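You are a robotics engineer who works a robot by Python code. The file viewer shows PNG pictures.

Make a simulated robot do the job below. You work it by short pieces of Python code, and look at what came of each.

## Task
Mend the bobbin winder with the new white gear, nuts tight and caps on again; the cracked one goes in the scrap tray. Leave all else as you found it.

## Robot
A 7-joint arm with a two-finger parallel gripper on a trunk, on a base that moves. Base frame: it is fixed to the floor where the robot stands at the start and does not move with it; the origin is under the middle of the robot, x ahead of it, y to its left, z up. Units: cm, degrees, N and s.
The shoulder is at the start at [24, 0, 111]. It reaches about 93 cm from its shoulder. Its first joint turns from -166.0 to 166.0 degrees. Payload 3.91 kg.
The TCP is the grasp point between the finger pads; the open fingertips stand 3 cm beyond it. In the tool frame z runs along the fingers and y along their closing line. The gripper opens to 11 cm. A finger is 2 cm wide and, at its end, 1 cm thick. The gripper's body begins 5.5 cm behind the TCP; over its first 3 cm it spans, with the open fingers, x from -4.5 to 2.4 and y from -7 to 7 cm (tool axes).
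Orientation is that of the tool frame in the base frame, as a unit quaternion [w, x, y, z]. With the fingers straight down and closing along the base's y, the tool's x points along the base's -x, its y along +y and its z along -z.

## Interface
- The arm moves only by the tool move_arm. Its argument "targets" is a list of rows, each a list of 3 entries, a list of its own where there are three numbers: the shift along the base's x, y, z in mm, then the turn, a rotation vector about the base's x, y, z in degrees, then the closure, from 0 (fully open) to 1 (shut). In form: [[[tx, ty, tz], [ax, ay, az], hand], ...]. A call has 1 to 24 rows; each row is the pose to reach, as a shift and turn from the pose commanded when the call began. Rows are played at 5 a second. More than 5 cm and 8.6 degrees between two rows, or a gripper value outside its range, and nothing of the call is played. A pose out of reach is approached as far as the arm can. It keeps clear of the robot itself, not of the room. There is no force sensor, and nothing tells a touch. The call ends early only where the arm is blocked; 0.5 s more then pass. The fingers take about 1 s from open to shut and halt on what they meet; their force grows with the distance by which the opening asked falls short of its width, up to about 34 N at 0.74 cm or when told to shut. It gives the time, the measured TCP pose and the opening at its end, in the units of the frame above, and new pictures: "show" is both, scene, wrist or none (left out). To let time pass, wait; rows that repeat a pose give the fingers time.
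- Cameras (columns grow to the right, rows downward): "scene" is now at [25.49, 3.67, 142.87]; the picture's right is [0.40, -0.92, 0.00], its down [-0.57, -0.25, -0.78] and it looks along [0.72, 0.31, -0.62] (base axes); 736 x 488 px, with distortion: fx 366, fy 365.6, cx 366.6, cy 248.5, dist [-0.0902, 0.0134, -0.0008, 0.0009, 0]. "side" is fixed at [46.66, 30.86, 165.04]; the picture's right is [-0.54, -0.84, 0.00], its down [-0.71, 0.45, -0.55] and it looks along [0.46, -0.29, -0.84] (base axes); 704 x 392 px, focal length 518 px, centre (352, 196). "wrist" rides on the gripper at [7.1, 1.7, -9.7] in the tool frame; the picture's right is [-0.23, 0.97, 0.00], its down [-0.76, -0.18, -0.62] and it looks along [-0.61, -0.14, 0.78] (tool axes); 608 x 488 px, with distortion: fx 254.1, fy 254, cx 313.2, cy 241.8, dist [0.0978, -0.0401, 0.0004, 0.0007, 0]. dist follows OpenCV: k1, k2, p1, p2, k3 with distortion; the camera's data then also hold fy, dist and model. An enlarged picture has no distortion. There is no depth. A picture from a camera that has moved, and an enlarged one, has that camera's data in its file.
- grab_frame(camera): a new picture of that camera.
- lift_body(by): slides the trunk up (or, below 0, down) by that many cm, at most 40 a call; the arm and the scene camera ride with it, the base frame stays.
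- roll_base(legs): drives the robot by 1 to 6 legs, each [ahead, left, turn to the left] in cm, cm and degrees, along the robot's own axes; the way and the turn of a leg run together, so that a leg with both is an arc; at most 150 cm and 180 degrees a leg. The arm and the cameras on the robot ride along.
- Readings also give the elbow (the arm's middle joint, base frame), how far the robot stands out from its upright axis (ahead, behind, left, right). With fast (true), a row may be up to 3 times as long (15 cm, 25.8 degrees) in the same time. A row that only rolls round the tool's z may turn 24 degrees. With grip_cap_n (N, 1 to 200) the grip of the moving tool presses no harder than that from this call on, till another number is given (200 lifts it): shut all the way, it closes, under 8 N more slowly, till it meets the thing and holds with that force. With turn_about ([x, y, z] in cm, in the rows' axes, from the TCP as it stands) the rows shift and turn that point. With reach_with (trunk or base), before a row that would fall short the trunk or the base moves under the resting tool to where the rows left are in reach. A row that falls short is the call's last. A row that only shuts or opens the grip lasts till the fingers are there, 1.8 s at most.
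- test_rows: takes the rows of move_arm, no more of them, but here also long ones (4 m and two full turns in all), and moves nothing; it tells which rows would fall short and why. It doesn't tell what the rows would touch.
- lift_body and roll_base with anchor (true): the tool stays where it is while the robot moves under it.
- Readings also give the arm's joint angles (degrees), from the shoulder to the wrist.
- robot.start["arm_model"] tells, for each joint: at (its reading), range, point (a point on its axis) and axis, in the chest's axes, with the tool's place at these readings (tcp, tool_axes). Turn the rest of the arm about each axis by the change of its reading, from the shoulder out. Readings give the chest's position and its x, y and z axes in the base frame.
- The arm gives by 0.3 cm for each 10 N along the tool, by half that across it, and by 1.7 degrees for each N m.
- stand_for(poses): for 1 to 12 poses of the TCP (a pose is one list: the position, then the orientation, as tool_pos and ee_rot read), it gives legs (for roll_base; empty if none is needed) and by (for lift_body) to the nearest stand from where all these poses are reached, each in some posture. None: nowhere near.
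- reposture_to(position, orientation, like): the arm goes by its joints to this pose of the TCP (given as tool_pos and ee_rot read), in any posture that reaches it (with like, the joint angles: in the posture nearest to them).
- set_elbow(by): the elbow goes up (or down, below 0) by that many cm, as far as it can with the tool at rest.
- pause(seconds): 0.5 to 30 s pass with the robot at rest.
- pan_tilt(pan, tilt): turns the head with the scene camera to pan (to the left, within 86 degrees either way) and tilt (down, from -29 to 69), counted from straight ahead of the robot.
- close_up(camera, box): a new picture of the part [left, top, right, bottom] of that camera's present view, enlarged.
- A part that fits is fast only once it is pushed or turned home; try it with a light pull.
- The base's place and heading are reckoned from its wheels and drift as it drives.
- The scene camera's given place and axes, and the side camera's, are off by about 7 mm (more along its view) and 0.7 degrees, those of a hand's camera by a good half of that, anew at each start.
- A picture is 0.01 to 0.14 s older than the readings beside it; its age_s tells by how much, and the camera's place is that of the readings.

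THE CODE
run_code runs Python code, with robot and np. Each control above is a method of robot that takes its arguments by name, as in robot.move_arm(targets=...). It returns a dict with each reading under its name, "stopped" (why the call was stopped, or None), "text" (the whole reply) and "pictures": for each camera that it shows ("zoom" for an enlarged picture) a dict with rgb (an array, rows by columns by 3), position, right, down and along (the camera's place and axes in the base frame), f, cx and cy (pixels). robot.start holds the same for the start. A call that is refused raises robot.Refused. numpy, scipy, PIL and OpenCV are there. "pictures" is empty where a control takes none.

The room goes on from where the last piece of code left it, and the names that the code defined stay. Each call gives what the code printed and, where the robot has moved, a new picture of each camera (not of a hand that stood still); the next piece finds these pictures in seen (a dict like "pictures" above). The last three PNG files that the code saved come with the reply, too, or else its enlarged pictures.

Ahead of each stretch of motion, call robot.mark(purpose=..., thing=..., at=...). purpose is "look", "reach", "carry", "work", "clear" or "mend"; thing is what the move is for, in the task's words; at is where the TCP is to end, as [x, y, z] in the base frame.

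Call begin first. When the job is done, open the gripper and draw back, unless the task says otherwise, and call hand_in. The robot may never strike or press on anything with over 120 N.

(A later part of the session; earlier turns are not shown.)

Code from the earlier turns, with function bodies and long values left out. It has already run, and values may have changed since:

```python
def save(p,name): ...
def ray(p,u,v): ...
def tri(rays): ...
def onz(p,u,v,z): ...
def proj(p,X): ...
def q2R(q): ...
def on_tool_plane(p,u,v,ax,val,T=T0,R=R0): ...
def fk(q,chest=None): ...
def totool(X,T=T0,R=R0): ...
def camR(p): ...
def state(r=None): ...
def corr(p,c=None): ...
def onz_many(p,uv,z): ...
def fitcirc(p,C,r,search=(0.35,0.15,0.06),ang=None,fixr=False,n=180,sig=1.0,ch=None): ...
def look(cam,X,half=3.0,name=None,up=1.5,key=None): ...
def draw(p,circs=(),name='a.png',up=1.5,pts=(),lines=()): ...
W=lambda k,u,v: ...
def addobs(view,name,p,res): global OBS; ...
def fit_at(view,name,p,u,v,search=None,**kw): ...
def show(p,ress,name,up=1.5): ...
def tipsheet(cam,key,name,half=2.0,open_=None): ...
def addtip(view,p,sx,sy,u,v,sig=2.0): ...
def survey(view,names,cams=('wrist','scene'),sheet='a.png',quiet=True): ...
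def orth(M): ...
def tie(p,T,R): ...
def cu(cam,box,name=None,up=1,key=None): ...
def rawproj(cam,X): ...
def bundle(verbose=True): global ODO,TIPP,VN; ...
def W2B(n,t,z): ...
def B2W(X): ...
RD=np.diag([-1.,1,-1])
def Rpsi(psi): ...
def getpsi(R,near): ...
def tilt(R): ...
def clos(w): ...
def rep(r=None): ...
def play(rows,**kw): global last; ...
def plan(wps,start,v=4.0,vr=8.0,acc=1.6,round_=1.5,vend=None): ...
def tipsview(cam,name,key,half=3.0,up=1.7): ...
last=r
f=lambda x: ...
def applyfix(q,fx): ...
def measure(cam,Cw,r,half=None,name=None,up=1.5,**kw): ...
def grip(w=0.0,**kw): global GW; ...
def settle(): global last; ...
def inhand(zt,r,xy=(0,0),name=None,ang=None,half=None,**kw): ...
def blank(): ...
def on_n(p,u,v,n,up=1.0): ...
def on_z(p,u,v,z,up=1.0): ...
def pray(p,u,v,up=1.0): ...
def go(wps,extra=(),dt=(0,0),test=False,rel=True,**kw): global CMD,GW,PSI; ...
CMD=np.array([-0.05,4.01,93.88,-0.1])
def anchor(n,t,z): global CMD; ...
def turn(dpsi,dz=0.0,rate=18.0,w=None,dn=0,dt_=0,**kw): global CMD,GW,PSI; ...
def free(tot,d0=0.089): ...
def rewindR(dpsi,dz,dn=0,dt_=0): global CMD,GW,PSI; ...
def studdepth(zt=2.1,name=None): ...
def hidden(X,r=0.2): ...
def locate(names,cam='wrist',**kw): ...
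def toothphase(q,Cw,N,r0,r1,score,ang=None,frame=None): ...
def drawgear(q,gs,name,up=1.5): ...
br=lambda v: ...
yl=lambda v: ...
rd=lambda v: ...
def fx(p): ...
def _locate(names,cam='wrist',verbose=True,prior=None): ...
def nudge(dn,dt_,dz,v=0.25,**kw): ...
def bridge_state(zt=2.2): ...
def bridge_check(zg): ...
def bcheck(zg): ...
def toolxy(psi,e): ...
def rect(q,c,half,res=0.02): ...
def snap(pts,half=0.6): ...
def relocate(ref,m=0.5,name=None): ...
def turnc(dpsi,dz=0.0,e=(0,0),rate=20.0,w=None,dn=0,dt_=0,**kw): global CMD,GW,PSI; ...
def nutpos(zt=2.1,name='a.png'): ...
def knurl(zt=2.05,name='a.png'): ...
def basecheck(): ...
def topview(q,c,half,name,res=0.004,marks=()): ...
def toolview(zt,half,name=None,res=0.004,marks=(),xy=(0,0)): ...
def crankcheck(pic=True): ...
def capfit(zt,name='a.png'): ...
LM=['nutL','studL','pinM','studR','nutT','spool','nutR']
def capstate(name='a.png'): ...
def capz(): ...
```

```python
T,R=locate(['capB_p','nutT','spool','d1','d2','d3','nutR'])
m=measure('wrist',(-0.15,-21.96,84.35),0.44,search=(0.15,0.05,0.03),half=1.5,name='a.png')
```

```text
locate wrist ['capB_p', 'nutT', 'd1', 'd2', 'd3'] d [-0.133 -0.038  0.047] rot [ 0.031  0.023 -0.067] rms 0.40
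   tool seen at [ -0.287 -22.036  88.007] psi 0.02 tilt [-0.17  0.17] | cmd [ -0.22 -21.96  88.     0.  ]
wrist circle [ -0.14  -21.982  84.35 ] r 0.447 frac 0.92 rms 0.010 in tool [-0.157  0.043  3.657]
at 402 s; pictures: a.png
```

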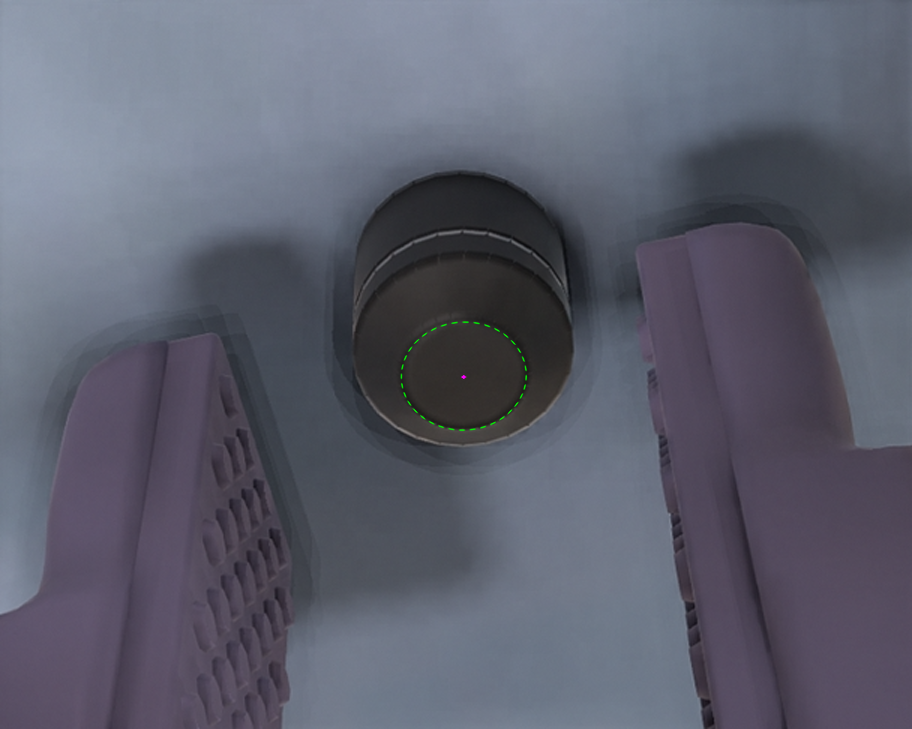

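```python
go([(-0.14,-21.91,86.03,0,2.3)],v=0.8)
grip(0)
```

```text
3 rows; t=402.9 W [ -0.004 -21.813  85.98 ] psi 0.15 tilt [-0.1   0.13] w 2.32 j [-30.6, 102.6, 89.1, 111.0, 77.8, 86.6, 100.5] trunk -51.5 
t=403.7 W [ -0.002 -21.803  85.98 ] psi 0.15 tilt [-0.1   0.13] w 1.5 j [-30.6, 102.5, 89.1, 111.0, 77.8, 86.6, 100.5] trunk -51.5
at 404 s; pictures: scene, wrist, side
```

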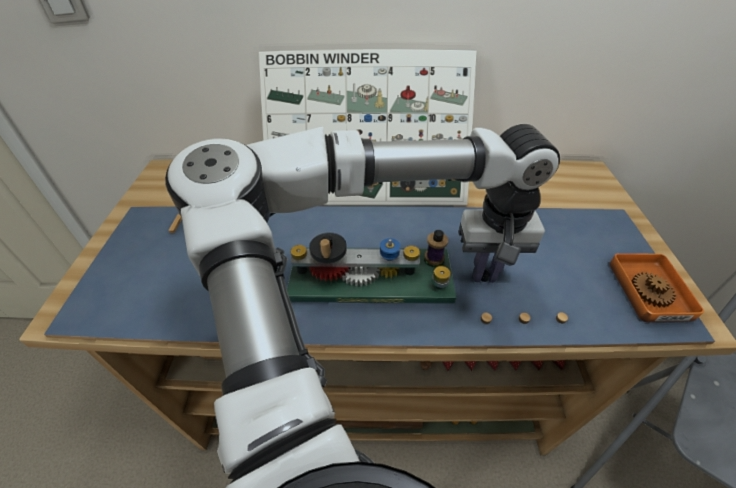

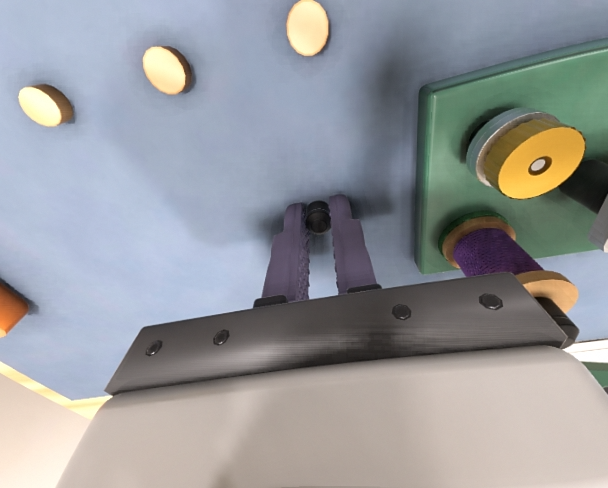

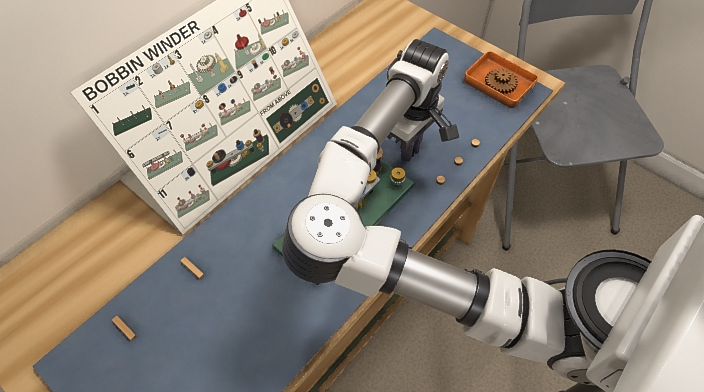

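```python
T,R=locate(['nutT','spool','d1','d2','d3'])
zt=T[2]-84.1; print(zt)
h2=inhand(zt-0.25,0.44,search=(0.15,0.05,0.03),half=1.5,xy=(-0.08,0))
x0=h2['tool'][0]+0.05
h=inhand(zt,0.785,xy=(x0,0),search=(0.06,0.04,0.03),half=1.5,fixr=True)
draw(h['q'],[(RD@np.array([x0,0.005,z_]),r_) for z_,r_ in((zt,0.785),(zt+1.27,0.785))],'a.png')
```

```text
locate wrist ['nutT', 'd1', 'd2', 'd3'] d [-0.147 -0.104 -0.066] rot [ 0.02   0.013 -0.037] rms 0.27
   tool seen at [ -0.148 -21.907  85.914] psi 0.01 tilt [-0.14  0.19] | cmd [ -0.14 -21.91  86.03   0.  ]
1.813747585802659
in hand [-0.05  -0.007  1.564] r 0.447 frac 0.94 rms 0.010
in hand [ 0.02  -0.017  1.814] r 0.809 frac 0.92 rms 0.013
at 404 s; pictures: a.png
```

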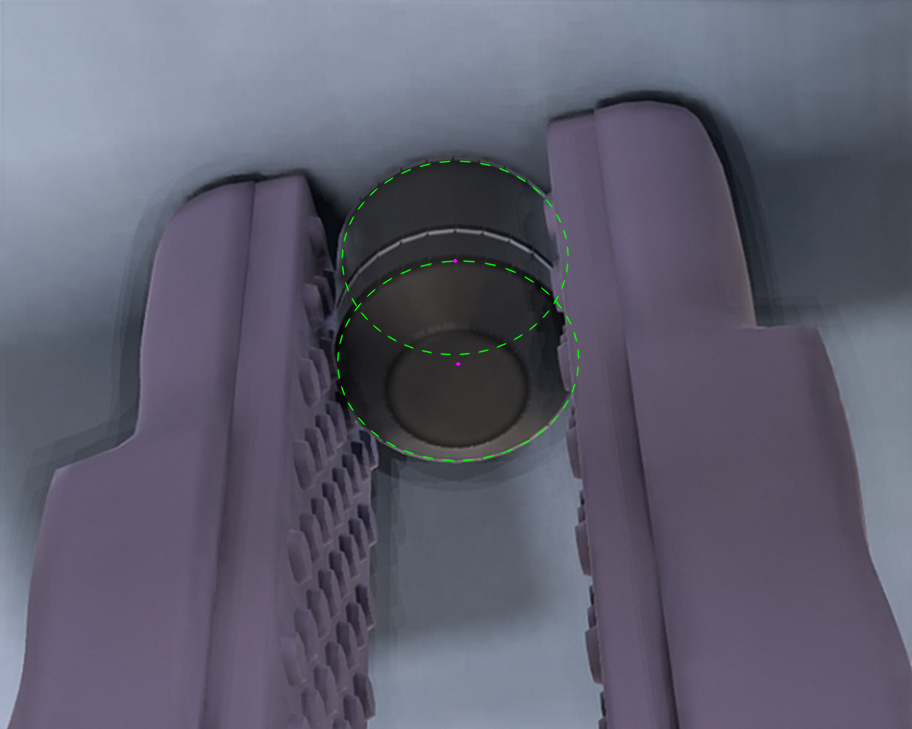

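```python
eK=np.array([0.012,-0.005,1.81])
o=toolxy(0,eK); tg=np.array([-0.03,-5.58])-o; print(tg)
robot.mark(purpose='carry',thing='bobbin cap',at=[float(x) for x in W2B(tg[0],tg[1],93.8)])
go([(-0.14,-21.91,91.0,0,0),(-0.14,-20.0,96.8,0,0),(tg[0]-0.06,tg[1],96.8,0,0),(tg[0]-0.06,tg[1],95.3,0,0,0.8)],v=2.6,round_=1.5)
```

```text
[-0.018 -5.575]
14 rows; t=406.9 W [ 0.029 -5.571 95.37 ] psi 0.15 tilt [0.02 0.11] w 1.5 j [-55.0, 103.9, 74.3, 114.8, 70.6, 98.0, 117.6] trunk -51.5
at 407 s; pictures: scene, wrist, side
```

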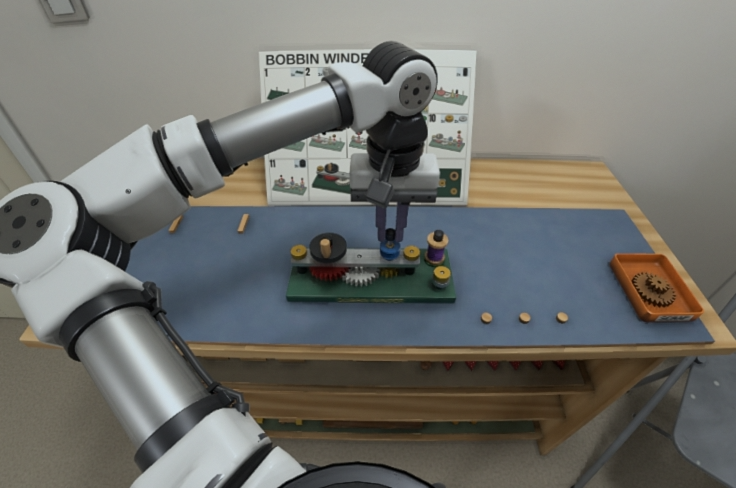

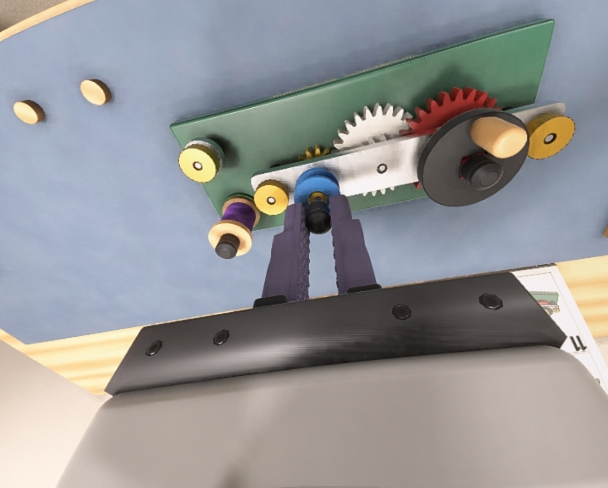

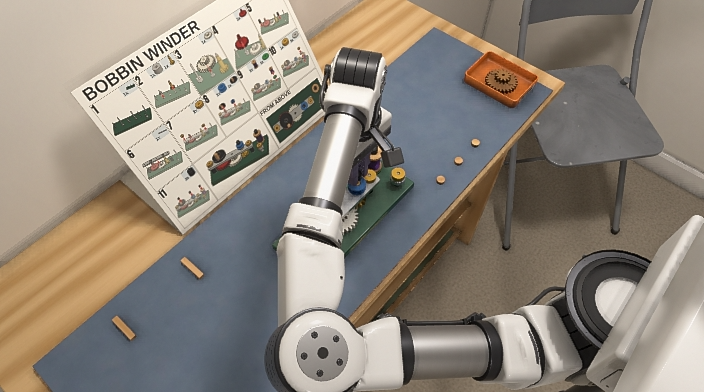

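```python
LM=['nutL','pinM','studR','nutT','spool','nutR','crank']
T,R=_locate(LM,'wrist'); print('   cap bottom',B2W(T+R@(eK+[0,0,1.27])))
Tr,Rr=state(); look('wrist',Tr+Rr@np.array([0,0,2.5]),3,'a.png',1.5)
look('scene',W2B(0,-5.58,92),4,'c.png',1.5)
```

```text
locate wrist ['nutL', 'pinM', 'studR', 'nutT', 'spool', 'nutR'] d [-0.12   0.027 -0.136] rot [-0.009  0.005  0.002] rms 0.32
   tool seen at [-0.091 -5.544 95.234] psi 0.05 tilt [-0.03  0.05] | cmd [-0.078 -5.575 95.3    0.   ]
   cap bottom [-0.105 -5.546 92.154]
at 407 s; pictures: a.png, c.png
```

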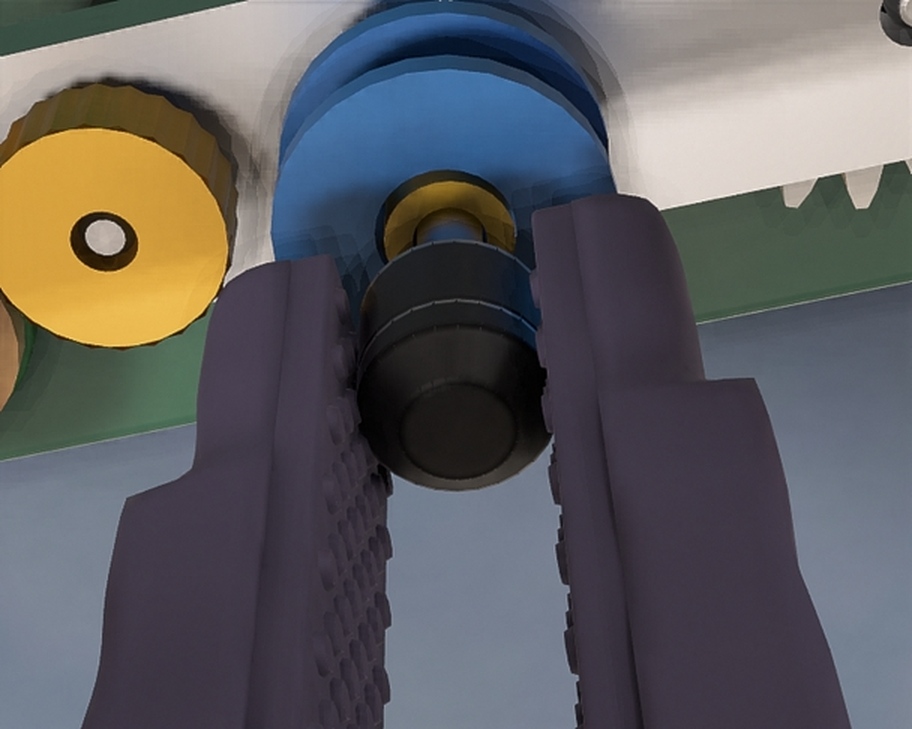

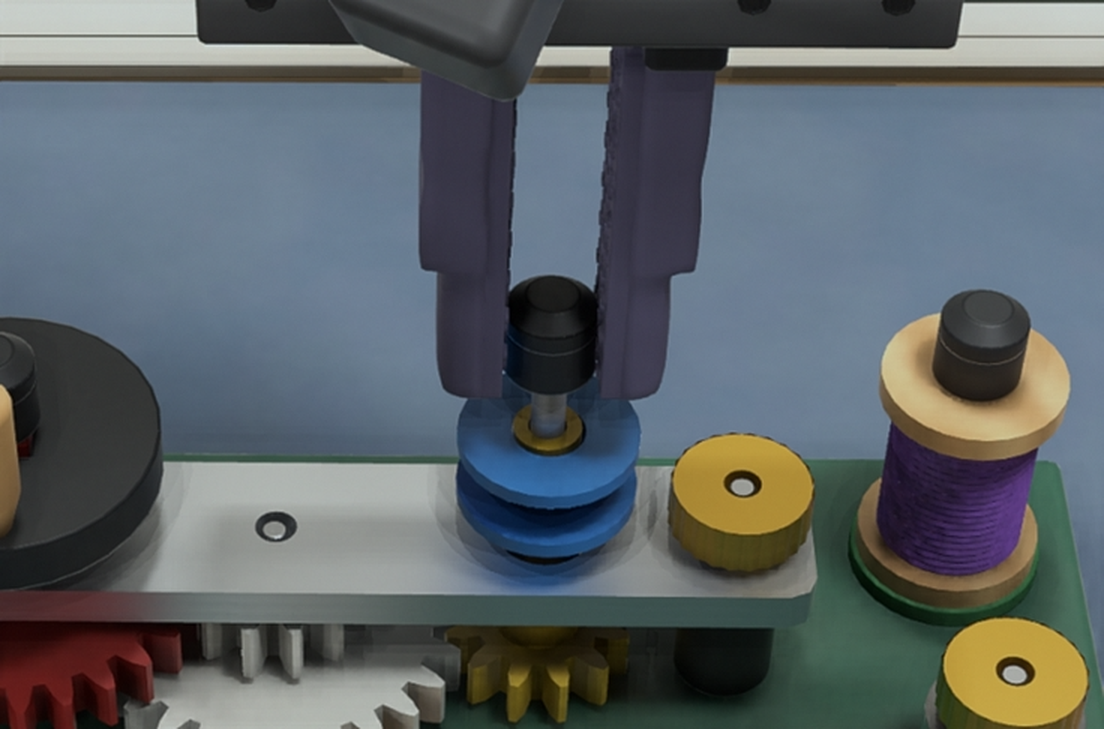

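```python
c=CMD.copy()
go([(c[0]+0.05,c[1]-0.025,c[2]-0.25,0,0),(c[0]+0.05,c[1]-0.025,c[2]-0.95,0,0)],v=0.2)
```

```text
5 rows; t=408.2 W [ 0.072 -5.531 94.39 ] psi 0.02 tilt [0. 0.] w 1.5 j [-55.1, 103.8, 75.8, 115.3, 71.3, 96.5, 117.6] trunk -51.5
at 408 s; pictures: scene, wrist, side
```

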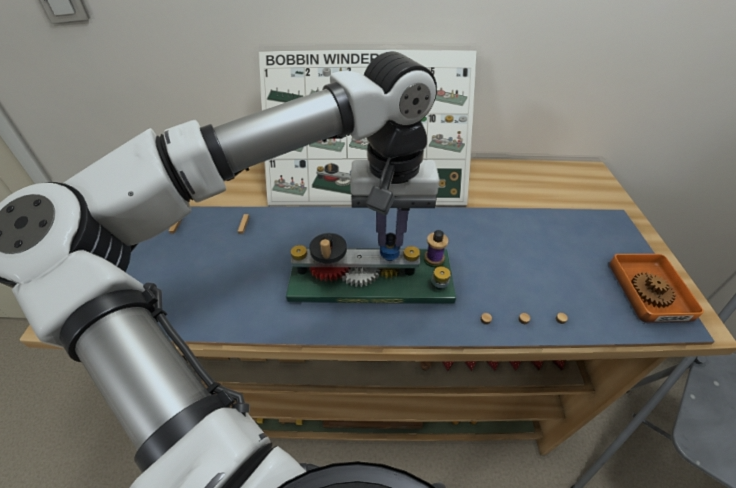

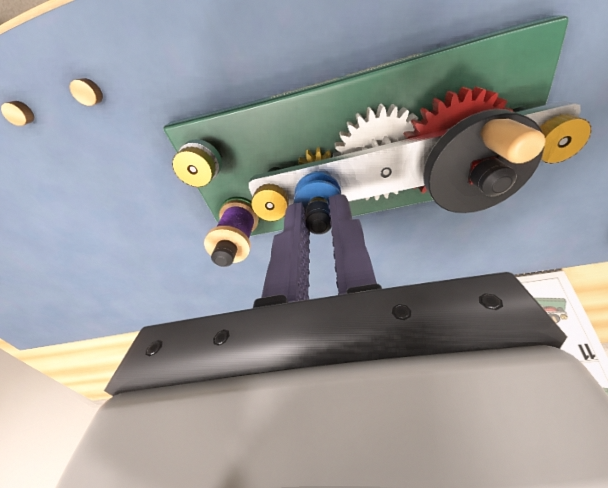

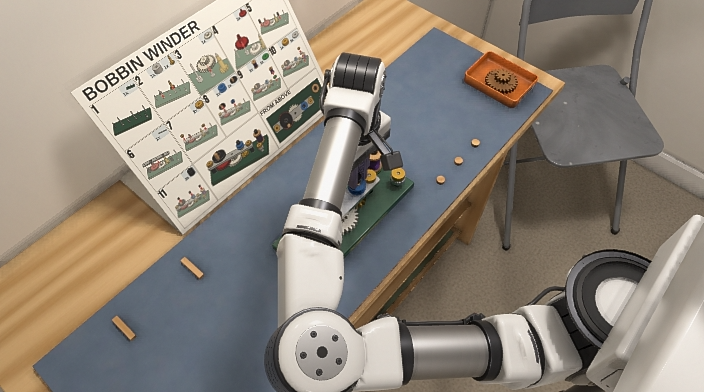

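```python
T,R=capstate()
```

```text
locate wrist ['nutL', 'pinM', 'studR', 'nutT', 'spool', 'nutR'] d [-0.041 -0.076 -0.164] rot [-0.025 -0.002  0.072] rms 0.39
   tool seen at [ 0.031 -5.608 94.226] psi 0.04 tilt [-0.02  0.03] | cmd [-0.028 -5.6   94.35   0.   ]
   cap bottom [ 0.018 -5.611 91.146] shoulder z 92.416 cmd-seen z 0.124
in hand [-0.049 -0.012  1.56 ] r 0.443 frac 0.92 rms 0.010
at 408 s; pictures: a.png
```

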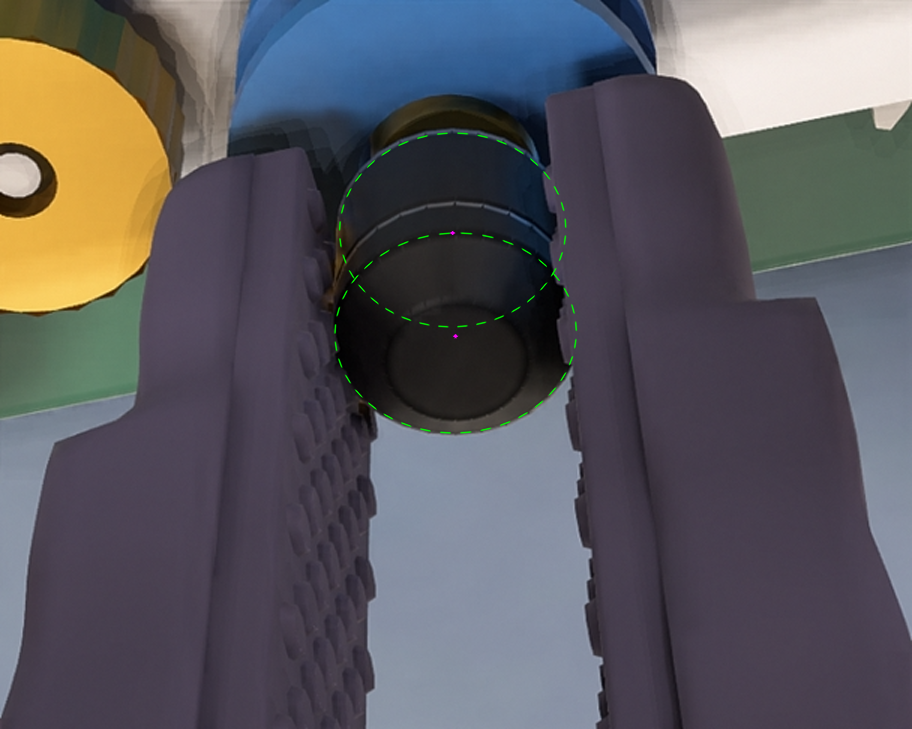

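```python
robot.mark(purpose='work',thing='bobbin cap',at=[float(x) for x in W2B(-0.02,-5.58,93.8)])
nudge(-0.04,0.015,-1.13,v=0.22)
```

```text
6 rows; t=409.6 W [ 0.054 -5.453 93.79 ] psi 0.02 tilt [ 0.23 -0.03] w 1.5 j [-55.2, 103.4, 76.3, 115.8, 72.2, 96.0, 117.5] trunk -51.5
at 410 s; pictures: scene, wrist, side
```

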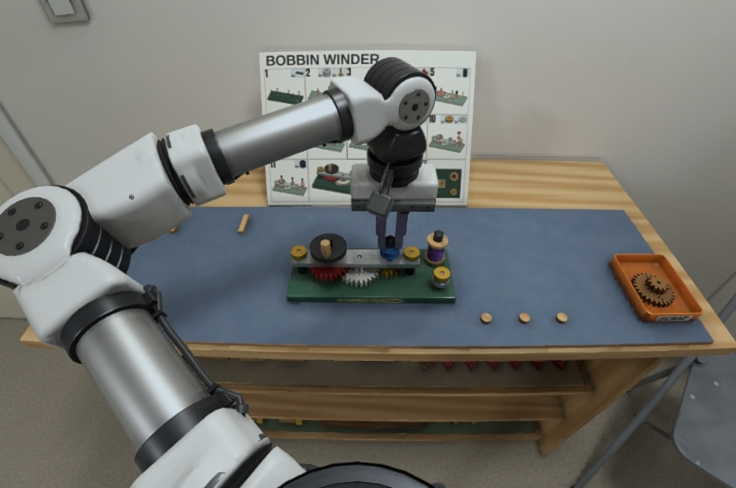

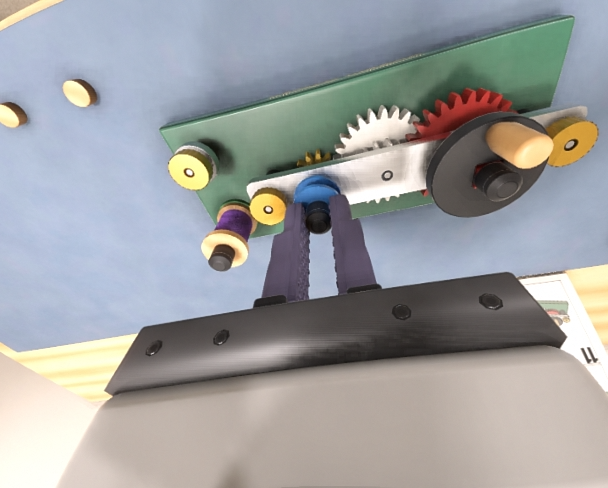

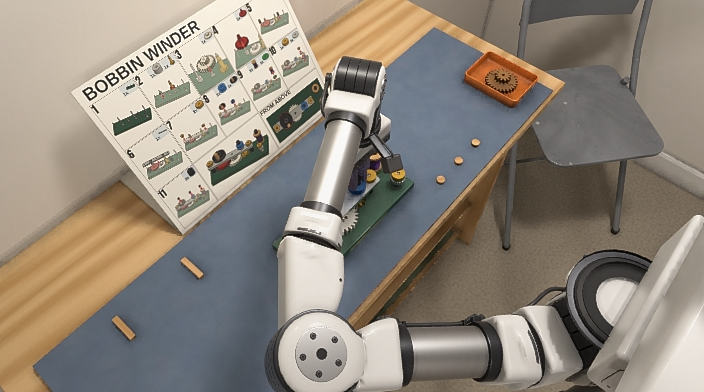

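```python
T,R=capstate()
locate(['nutT','d1','d2','d3','spool','nutR','nutL'],'scene')
measure('scene',(-0.03,-5.58,92.22),0.44,search=(0.15,0.05,0.03),half=3,name='c.png')
```

```text
locate wrist ['nutL', 'pinM', 'studR', 'nutT', 'spool', 'nutR'] d [-0.039 -0.126 -0.079] rot [-0.027 -0.004  0.053] rms 0.34
   tool seen at [ 0.015 -5.578 93.711] psi 0.07 tilt [0.23 0.  ] | cmd [-0.068 -5.585 93.22   0.   ]
   cap bottom [ 0.015 -5.583 90.631] shoulder z 91.901 cmd-seen z -0.491
in hand [-0.047 -0.014  1.56 ] r 0.444 frac 0.92 rms 0.010
locate scene ['nutT', 'd1', 'd2', 'd3', 'spool', 'nutR', 'nutL'] d [-0.039  0.044  0.034] rot [-0.017 -0.001 -0.019] rms 0.52
scene circle [ 0.053 -5.574 92.22 ] r 0.435 frac 0.69 rms 0.012
at 410 s; pictures: a.png, c.png
```

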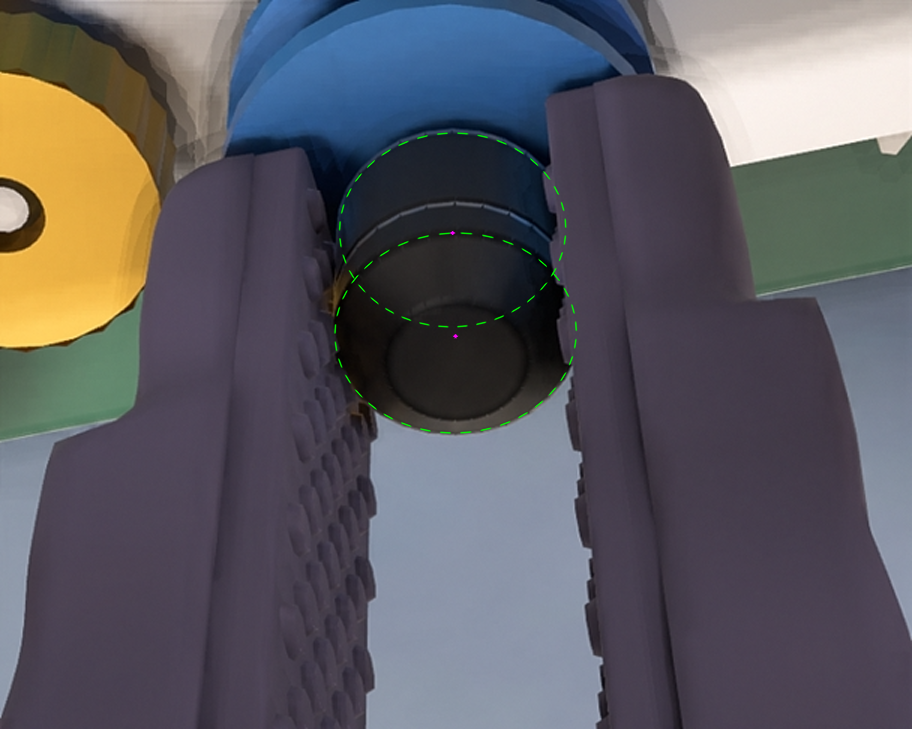

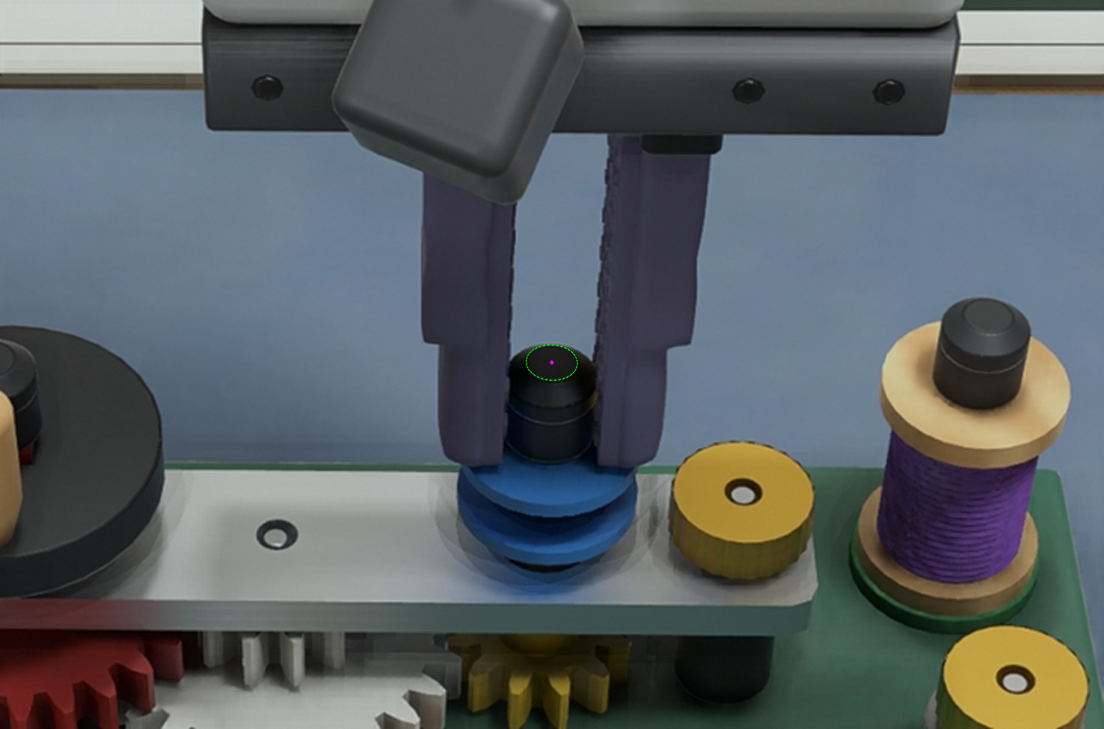

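```python
nudge(0.02,0,0.56,v=0.4)
grip(0,grip_cap_n=1.0)
if last['grip_width']>1.56: nudge(0,0,0.5,v=0.15)
blank()
```

```text
2 rows; t=410.2 W [ 0.076 -5.449 93.79 ] psi 0.02 tilt [0. 0.] w 1.5 j [-55.2, 103.4, 76.3, 115.6, 71.9, 96.2, 117.6] trunk -51.5 
t=411.3 W [ 0.06  -5.434 93.79 ] psi 0.02 tilt [ 0.19 -0.26] w 1.57 j [-55.4, 103.3, 76.2, 115.8, 72.0, 96.0, 117.6] trunk -51.5 
4 rows; t=412.7 W [ 0.031 -5.53  94.28 ] psi 0.02 tilt [ 0.06 -0.36] w 1.57 j [-55.4, 103.5, 75.7, 115.6, 71.5, 96.4, 117.6] trunk -51.5
at 413 s; pictures: scene, wrist, side, z.png
```

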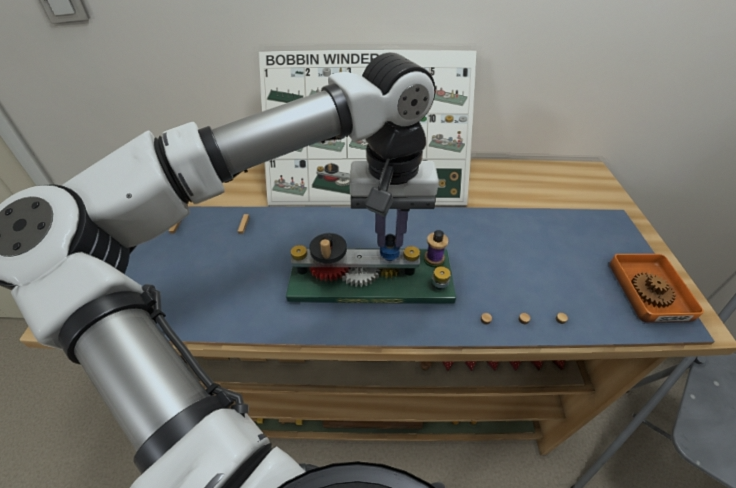

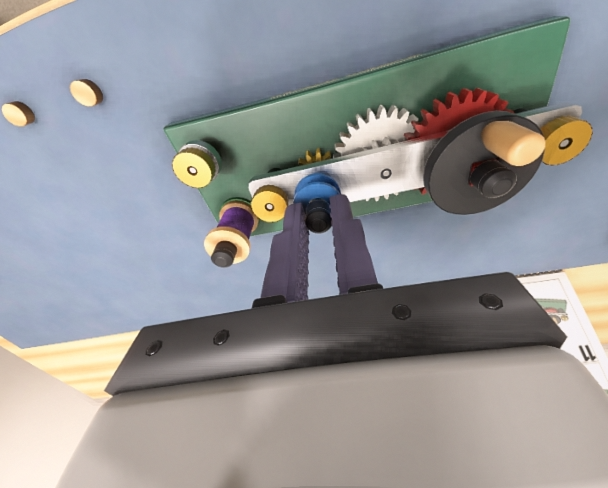

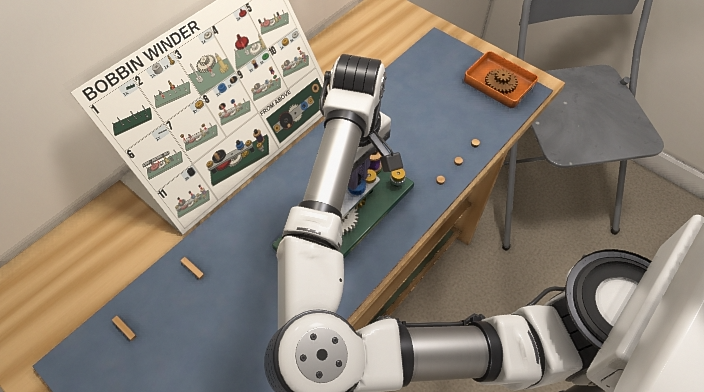

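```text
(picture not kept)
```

```python
T,R=_locate(LM,'wrist')
m=measure('wrist',(0.01,-5.58,92.24),0.44,search=(0.15,0.05,0.03),half=1.5,name='a.png')
m=measure('wrist',(0.01,4.0,92.24),0.44,search=(0.15,0.05,0.03),half=1.5)
locate(['nutT','d1','d2','d3','spool','nutR','nutL'],'scene')
measure('scene',(-0.03,-5.58,92.26),0.44,search=(0.15,0.05,0.03),half=3)
measure('scene',(-0.03,4.0,92.26),0.44,search=(0.15,0.05,0.03),half=3)
look('scene',W2B(0,-0.8,91),5.5,'c.png',1.5)
```

```text
locate wrist ['nutL', 'pinM', 'studR', 'nutT', 'spool', 'nutR'] d [-0.061 -0.022 -0.121] rot [0.01  0.005 0.022] rms 0.34
   tool seen at [-0.03  -5.551 94.159] psi 0.05 tilt [ 0.05 -0.28] | cmd [-0.048 -5.585 94.28   0.   ]
wrist circle [ 0.166 -5.587 92.24 ] r 0.471 frac 0.82 rms 0.009 in tool [-0.194 -0.026  1.919]
wrist circle [ 0.005  4.039 92.24 ] r 0.442 frac 0.94 rms 0.010 in tool [-0.041  9.6    1.871]
locate scene ['nutT', 'd1', 'd2', 'd3', 'spool', 'nutR', 'nutL'] d [-0.032  0.057  0.041] rot [-0.034  0.001 -0.029] rms 0.52
scene circle [ 0.087 -5.592 92.26 ] r 0.450 frac 0.53 rms 0.014
scene circle [ 0.04   4.051 92.26 ] r 0.455 frac 0.61 rms 0.013
at 413 s; pictures: a.png, c.png
```

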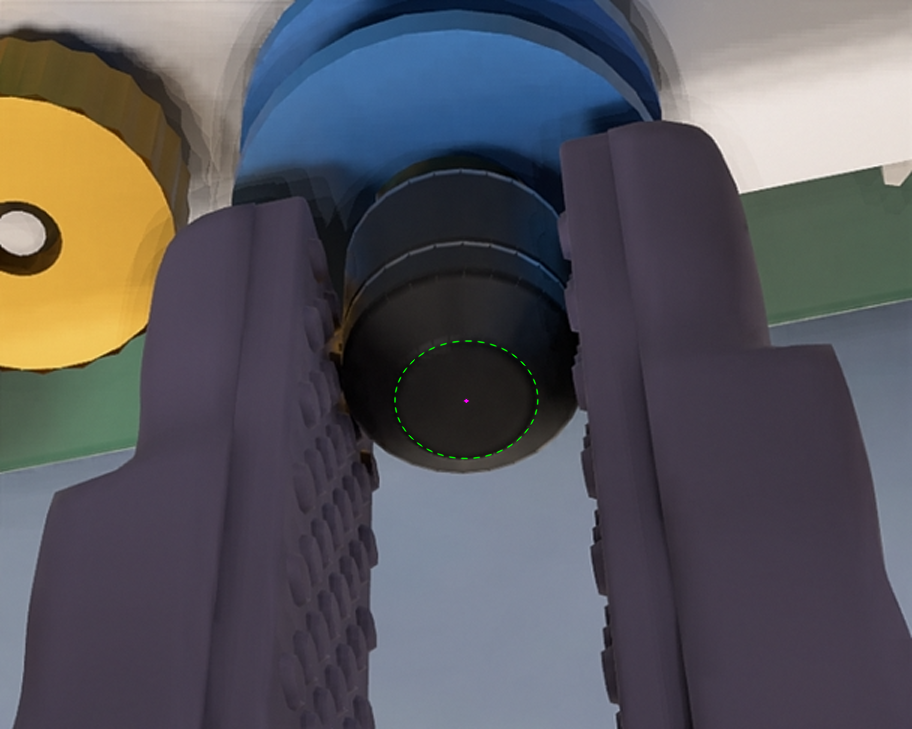

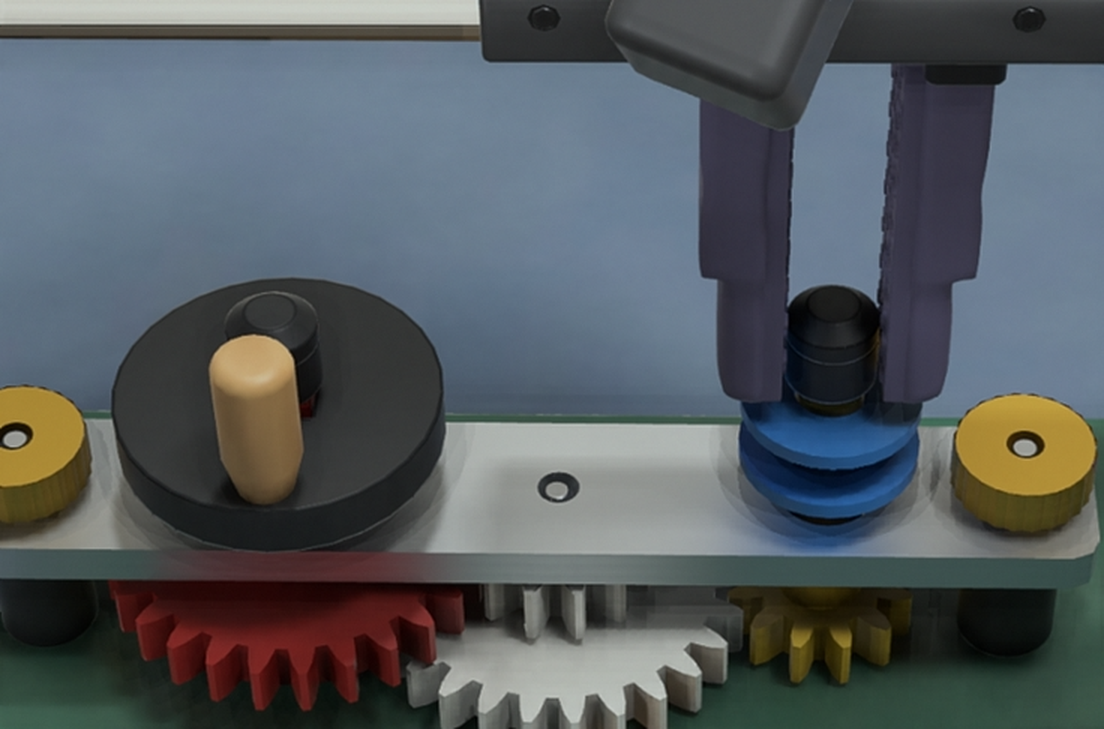

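```python
robot.mark(purpose='mend',thing='bobbin cap',at=[float(x) for x in W2B(-0.02,-5.58,93.9)])
grip(0,grip_cap_n=200)
nudge(0,0,-0.42,v=0.2); blank()
```

```text
t=413.4 W [ 0.038 -5.542 94.28 ] psi 0.02 tilt [0.02 0.11] w 1.51 j [-55.2, 103.7, 75.7, 115.6, 71.5, 96.5, 117.6] trunk -51.5 
3 rows; t=414.2 W [ 0.045 -5.482 93.9  ] psi 0.02 tilt [ 0.11 -0.02] w 1.51 j [-55.3, 103.4, 75.9, 115.8, 71.8, 96.2, 117.6] trunk -51.5
at 414 s; pictures: scene, wrist, side, z.png
```

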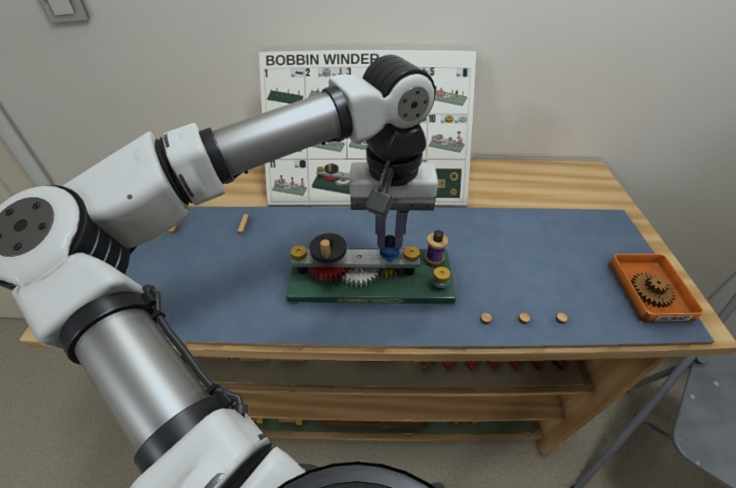

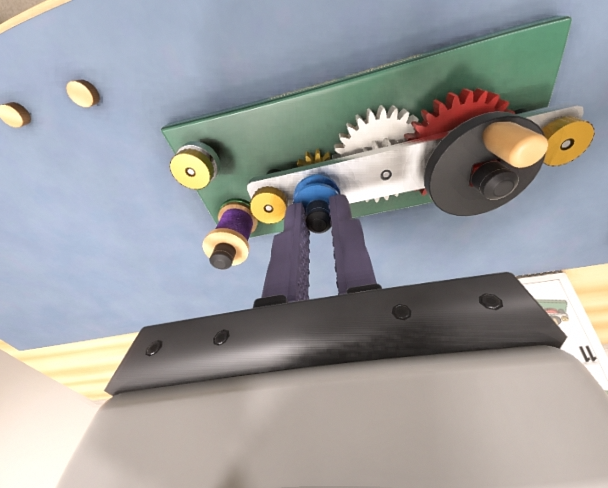

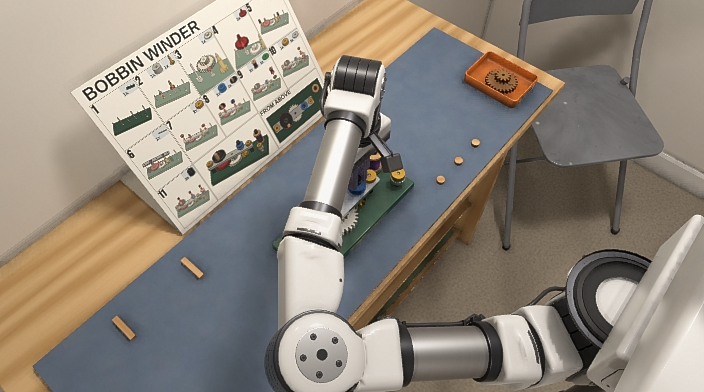

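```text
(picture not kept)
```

```python
def capB(name='a.png'):
    T,R=_locate(LM,'wrist'); print('diff %.3f'%(CMD[2]-T[2]))
    m=measure('wrist',(0.05,-5.58,92.24),0.44,search=(0.15,0.05,0.03),half=1.5,name=name,fixr=True)
    locate(['nutT','d1','d2','d3','spool','nutR','nutL'],'scene',verbose=False)
    measure('scene',(0.05,-5.58,92.26),0.44,search=(0.15,0.05,0.03),half=3,fixr=True,name='c.png')
    return T
T=capB()
```

```text
locate wrist ['nutL', 'pinM', 'studR', 'nutT', 'spool', 'nutR', 'crank'] d [-0.056 -0.071  0.035] rot [-0.029  0.008  0.042] rms 0.79
   tool seen at [-0.011 -5.553 93.935] psi 0.02 tilt [ 0.13 -0.01] | cmd [-0.048 -5.585 93.86   0.   ]
diff -0.075
wrist circle [ 0.062 -5.569 92.24 ] r 0.445 frac 0.94 rms 0.010 in tool [-0.069 -0.016  1.695]
scene circle [ 0.098 -5.542 92.26 ] r 0.437 frac 0.70 rms 0.012
at 414 s; pictures: a.png, c.png
```

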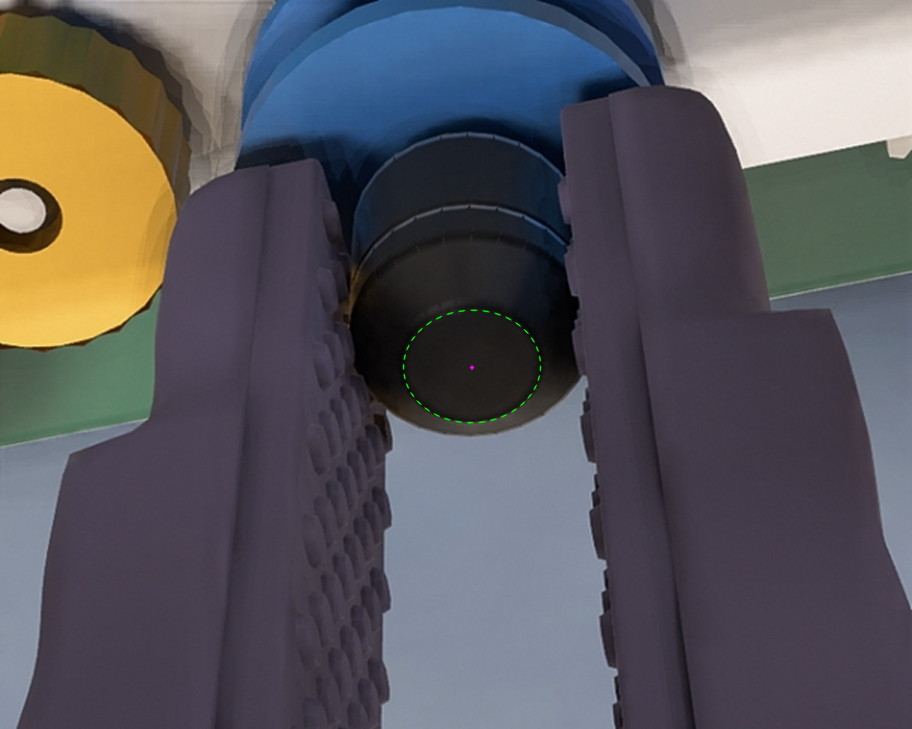

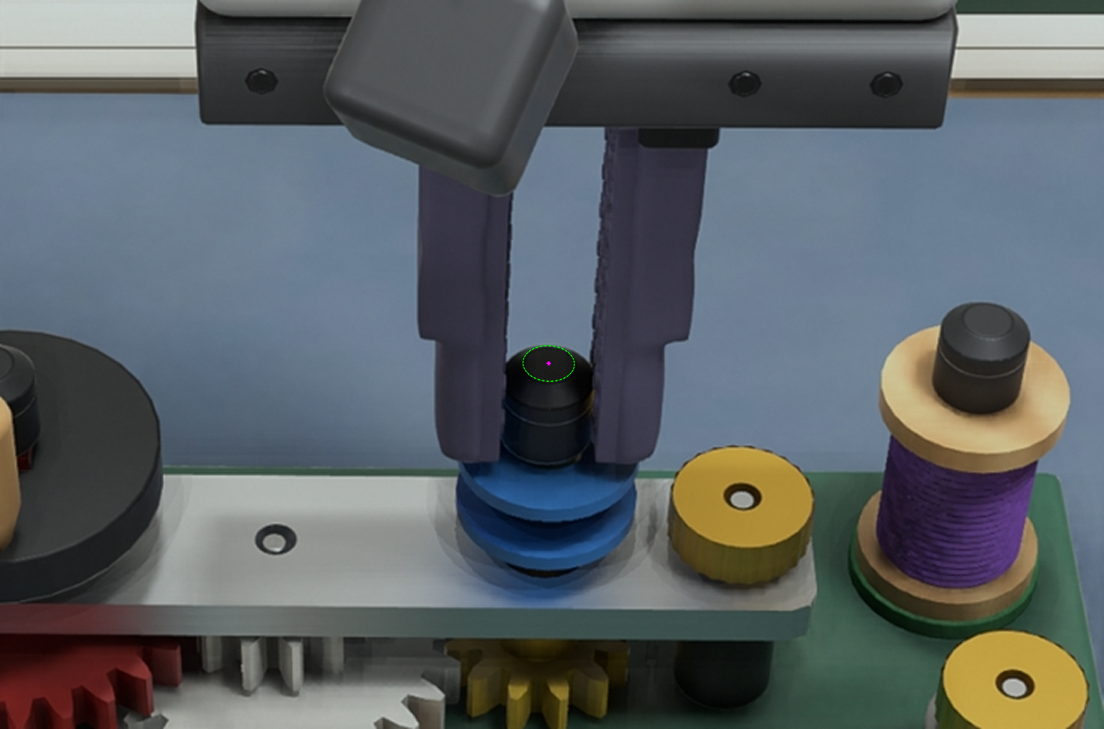

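```python
robot.mark(purpose='work',thing='bobbin cap',at=[float(x) for x in W2B(-0.02,-5.58,93.83)])
nudge(-0.01,0,-0.6,v=0.2); blank()
```

```text
4 rows; t=415.3 W [ 0.006 -5.543 93.89 ] psi 0.15 tilt [ 0.32 -0.16] w 1.51 j [-55.2, 103.3, 76.1, 115.8, 72.1, 96.1, 117.5] trunk -51.5
at 415 s; pictures: scene, wrist, side, z.png
```

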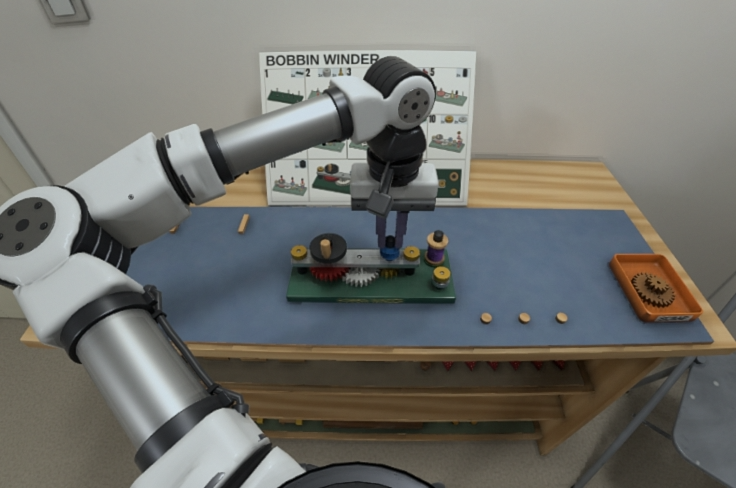

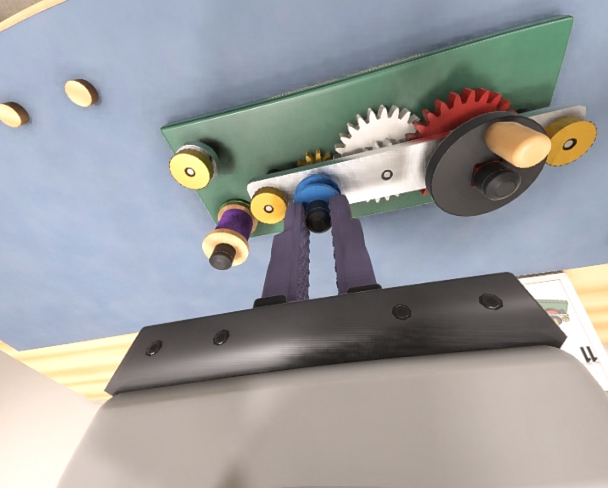

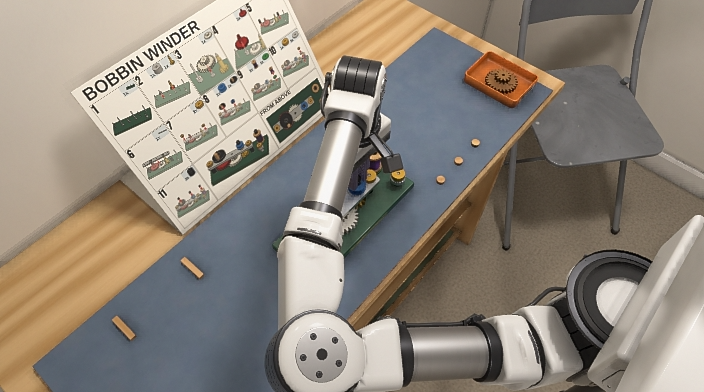

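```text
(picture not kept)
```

```python
T=capB()
```

```text
drop crank 2.6
locate wrist ['nutL', 'pinM', 'studR', 'nutT', 'spool', 'nutR'] d [-0.01  -0.028 -0.049] rot [ 0.024  0.011 -0.003] rms 0.35
   tool seen at [-0.004 -5.571 93.841] psi 0.06 tilt [ 0.31 -0.09] | cmd [-0.058 -5.585 93.26   0.   ]
diff -0.581
wrist circle [-0.035 -5.573 92.24 ] r 0.431 frac 0.78 rms 0.011 in tool [0.039 0.001 1.601]
scene circle [ 0.024 -5.58  92.26 ] r 0.432 frac 0.66 rms 0.011
at 415 s; pictures: a.png, c.png
```

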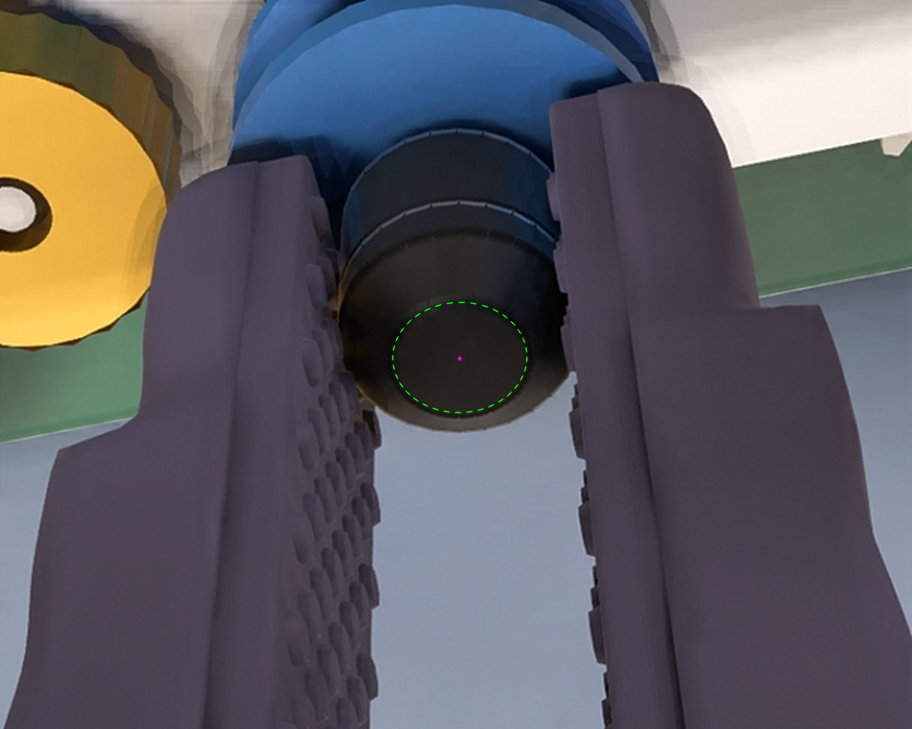

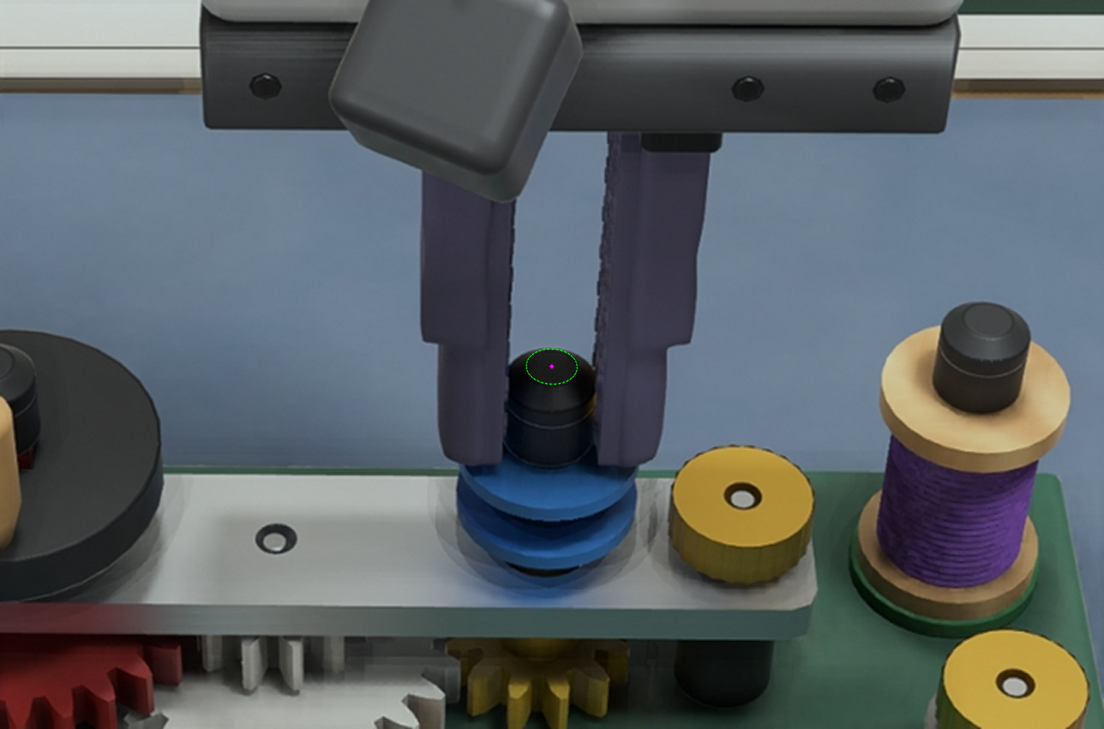

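```python
nudge(0.01,0,0.77,v=0.25); blank()
```

```text
4 rows; t=416.3 W [ 0.025 -5.549 93.89 ] psi 0.02 tilt [ 0.11 -0.02] w 1.51 j [-55.2, 103.4, 76.0, 115.7, 71.8, 96.3, 117.5] trunk -51.5
at 416 s; pictures: scene, wrist, side, z.png
```

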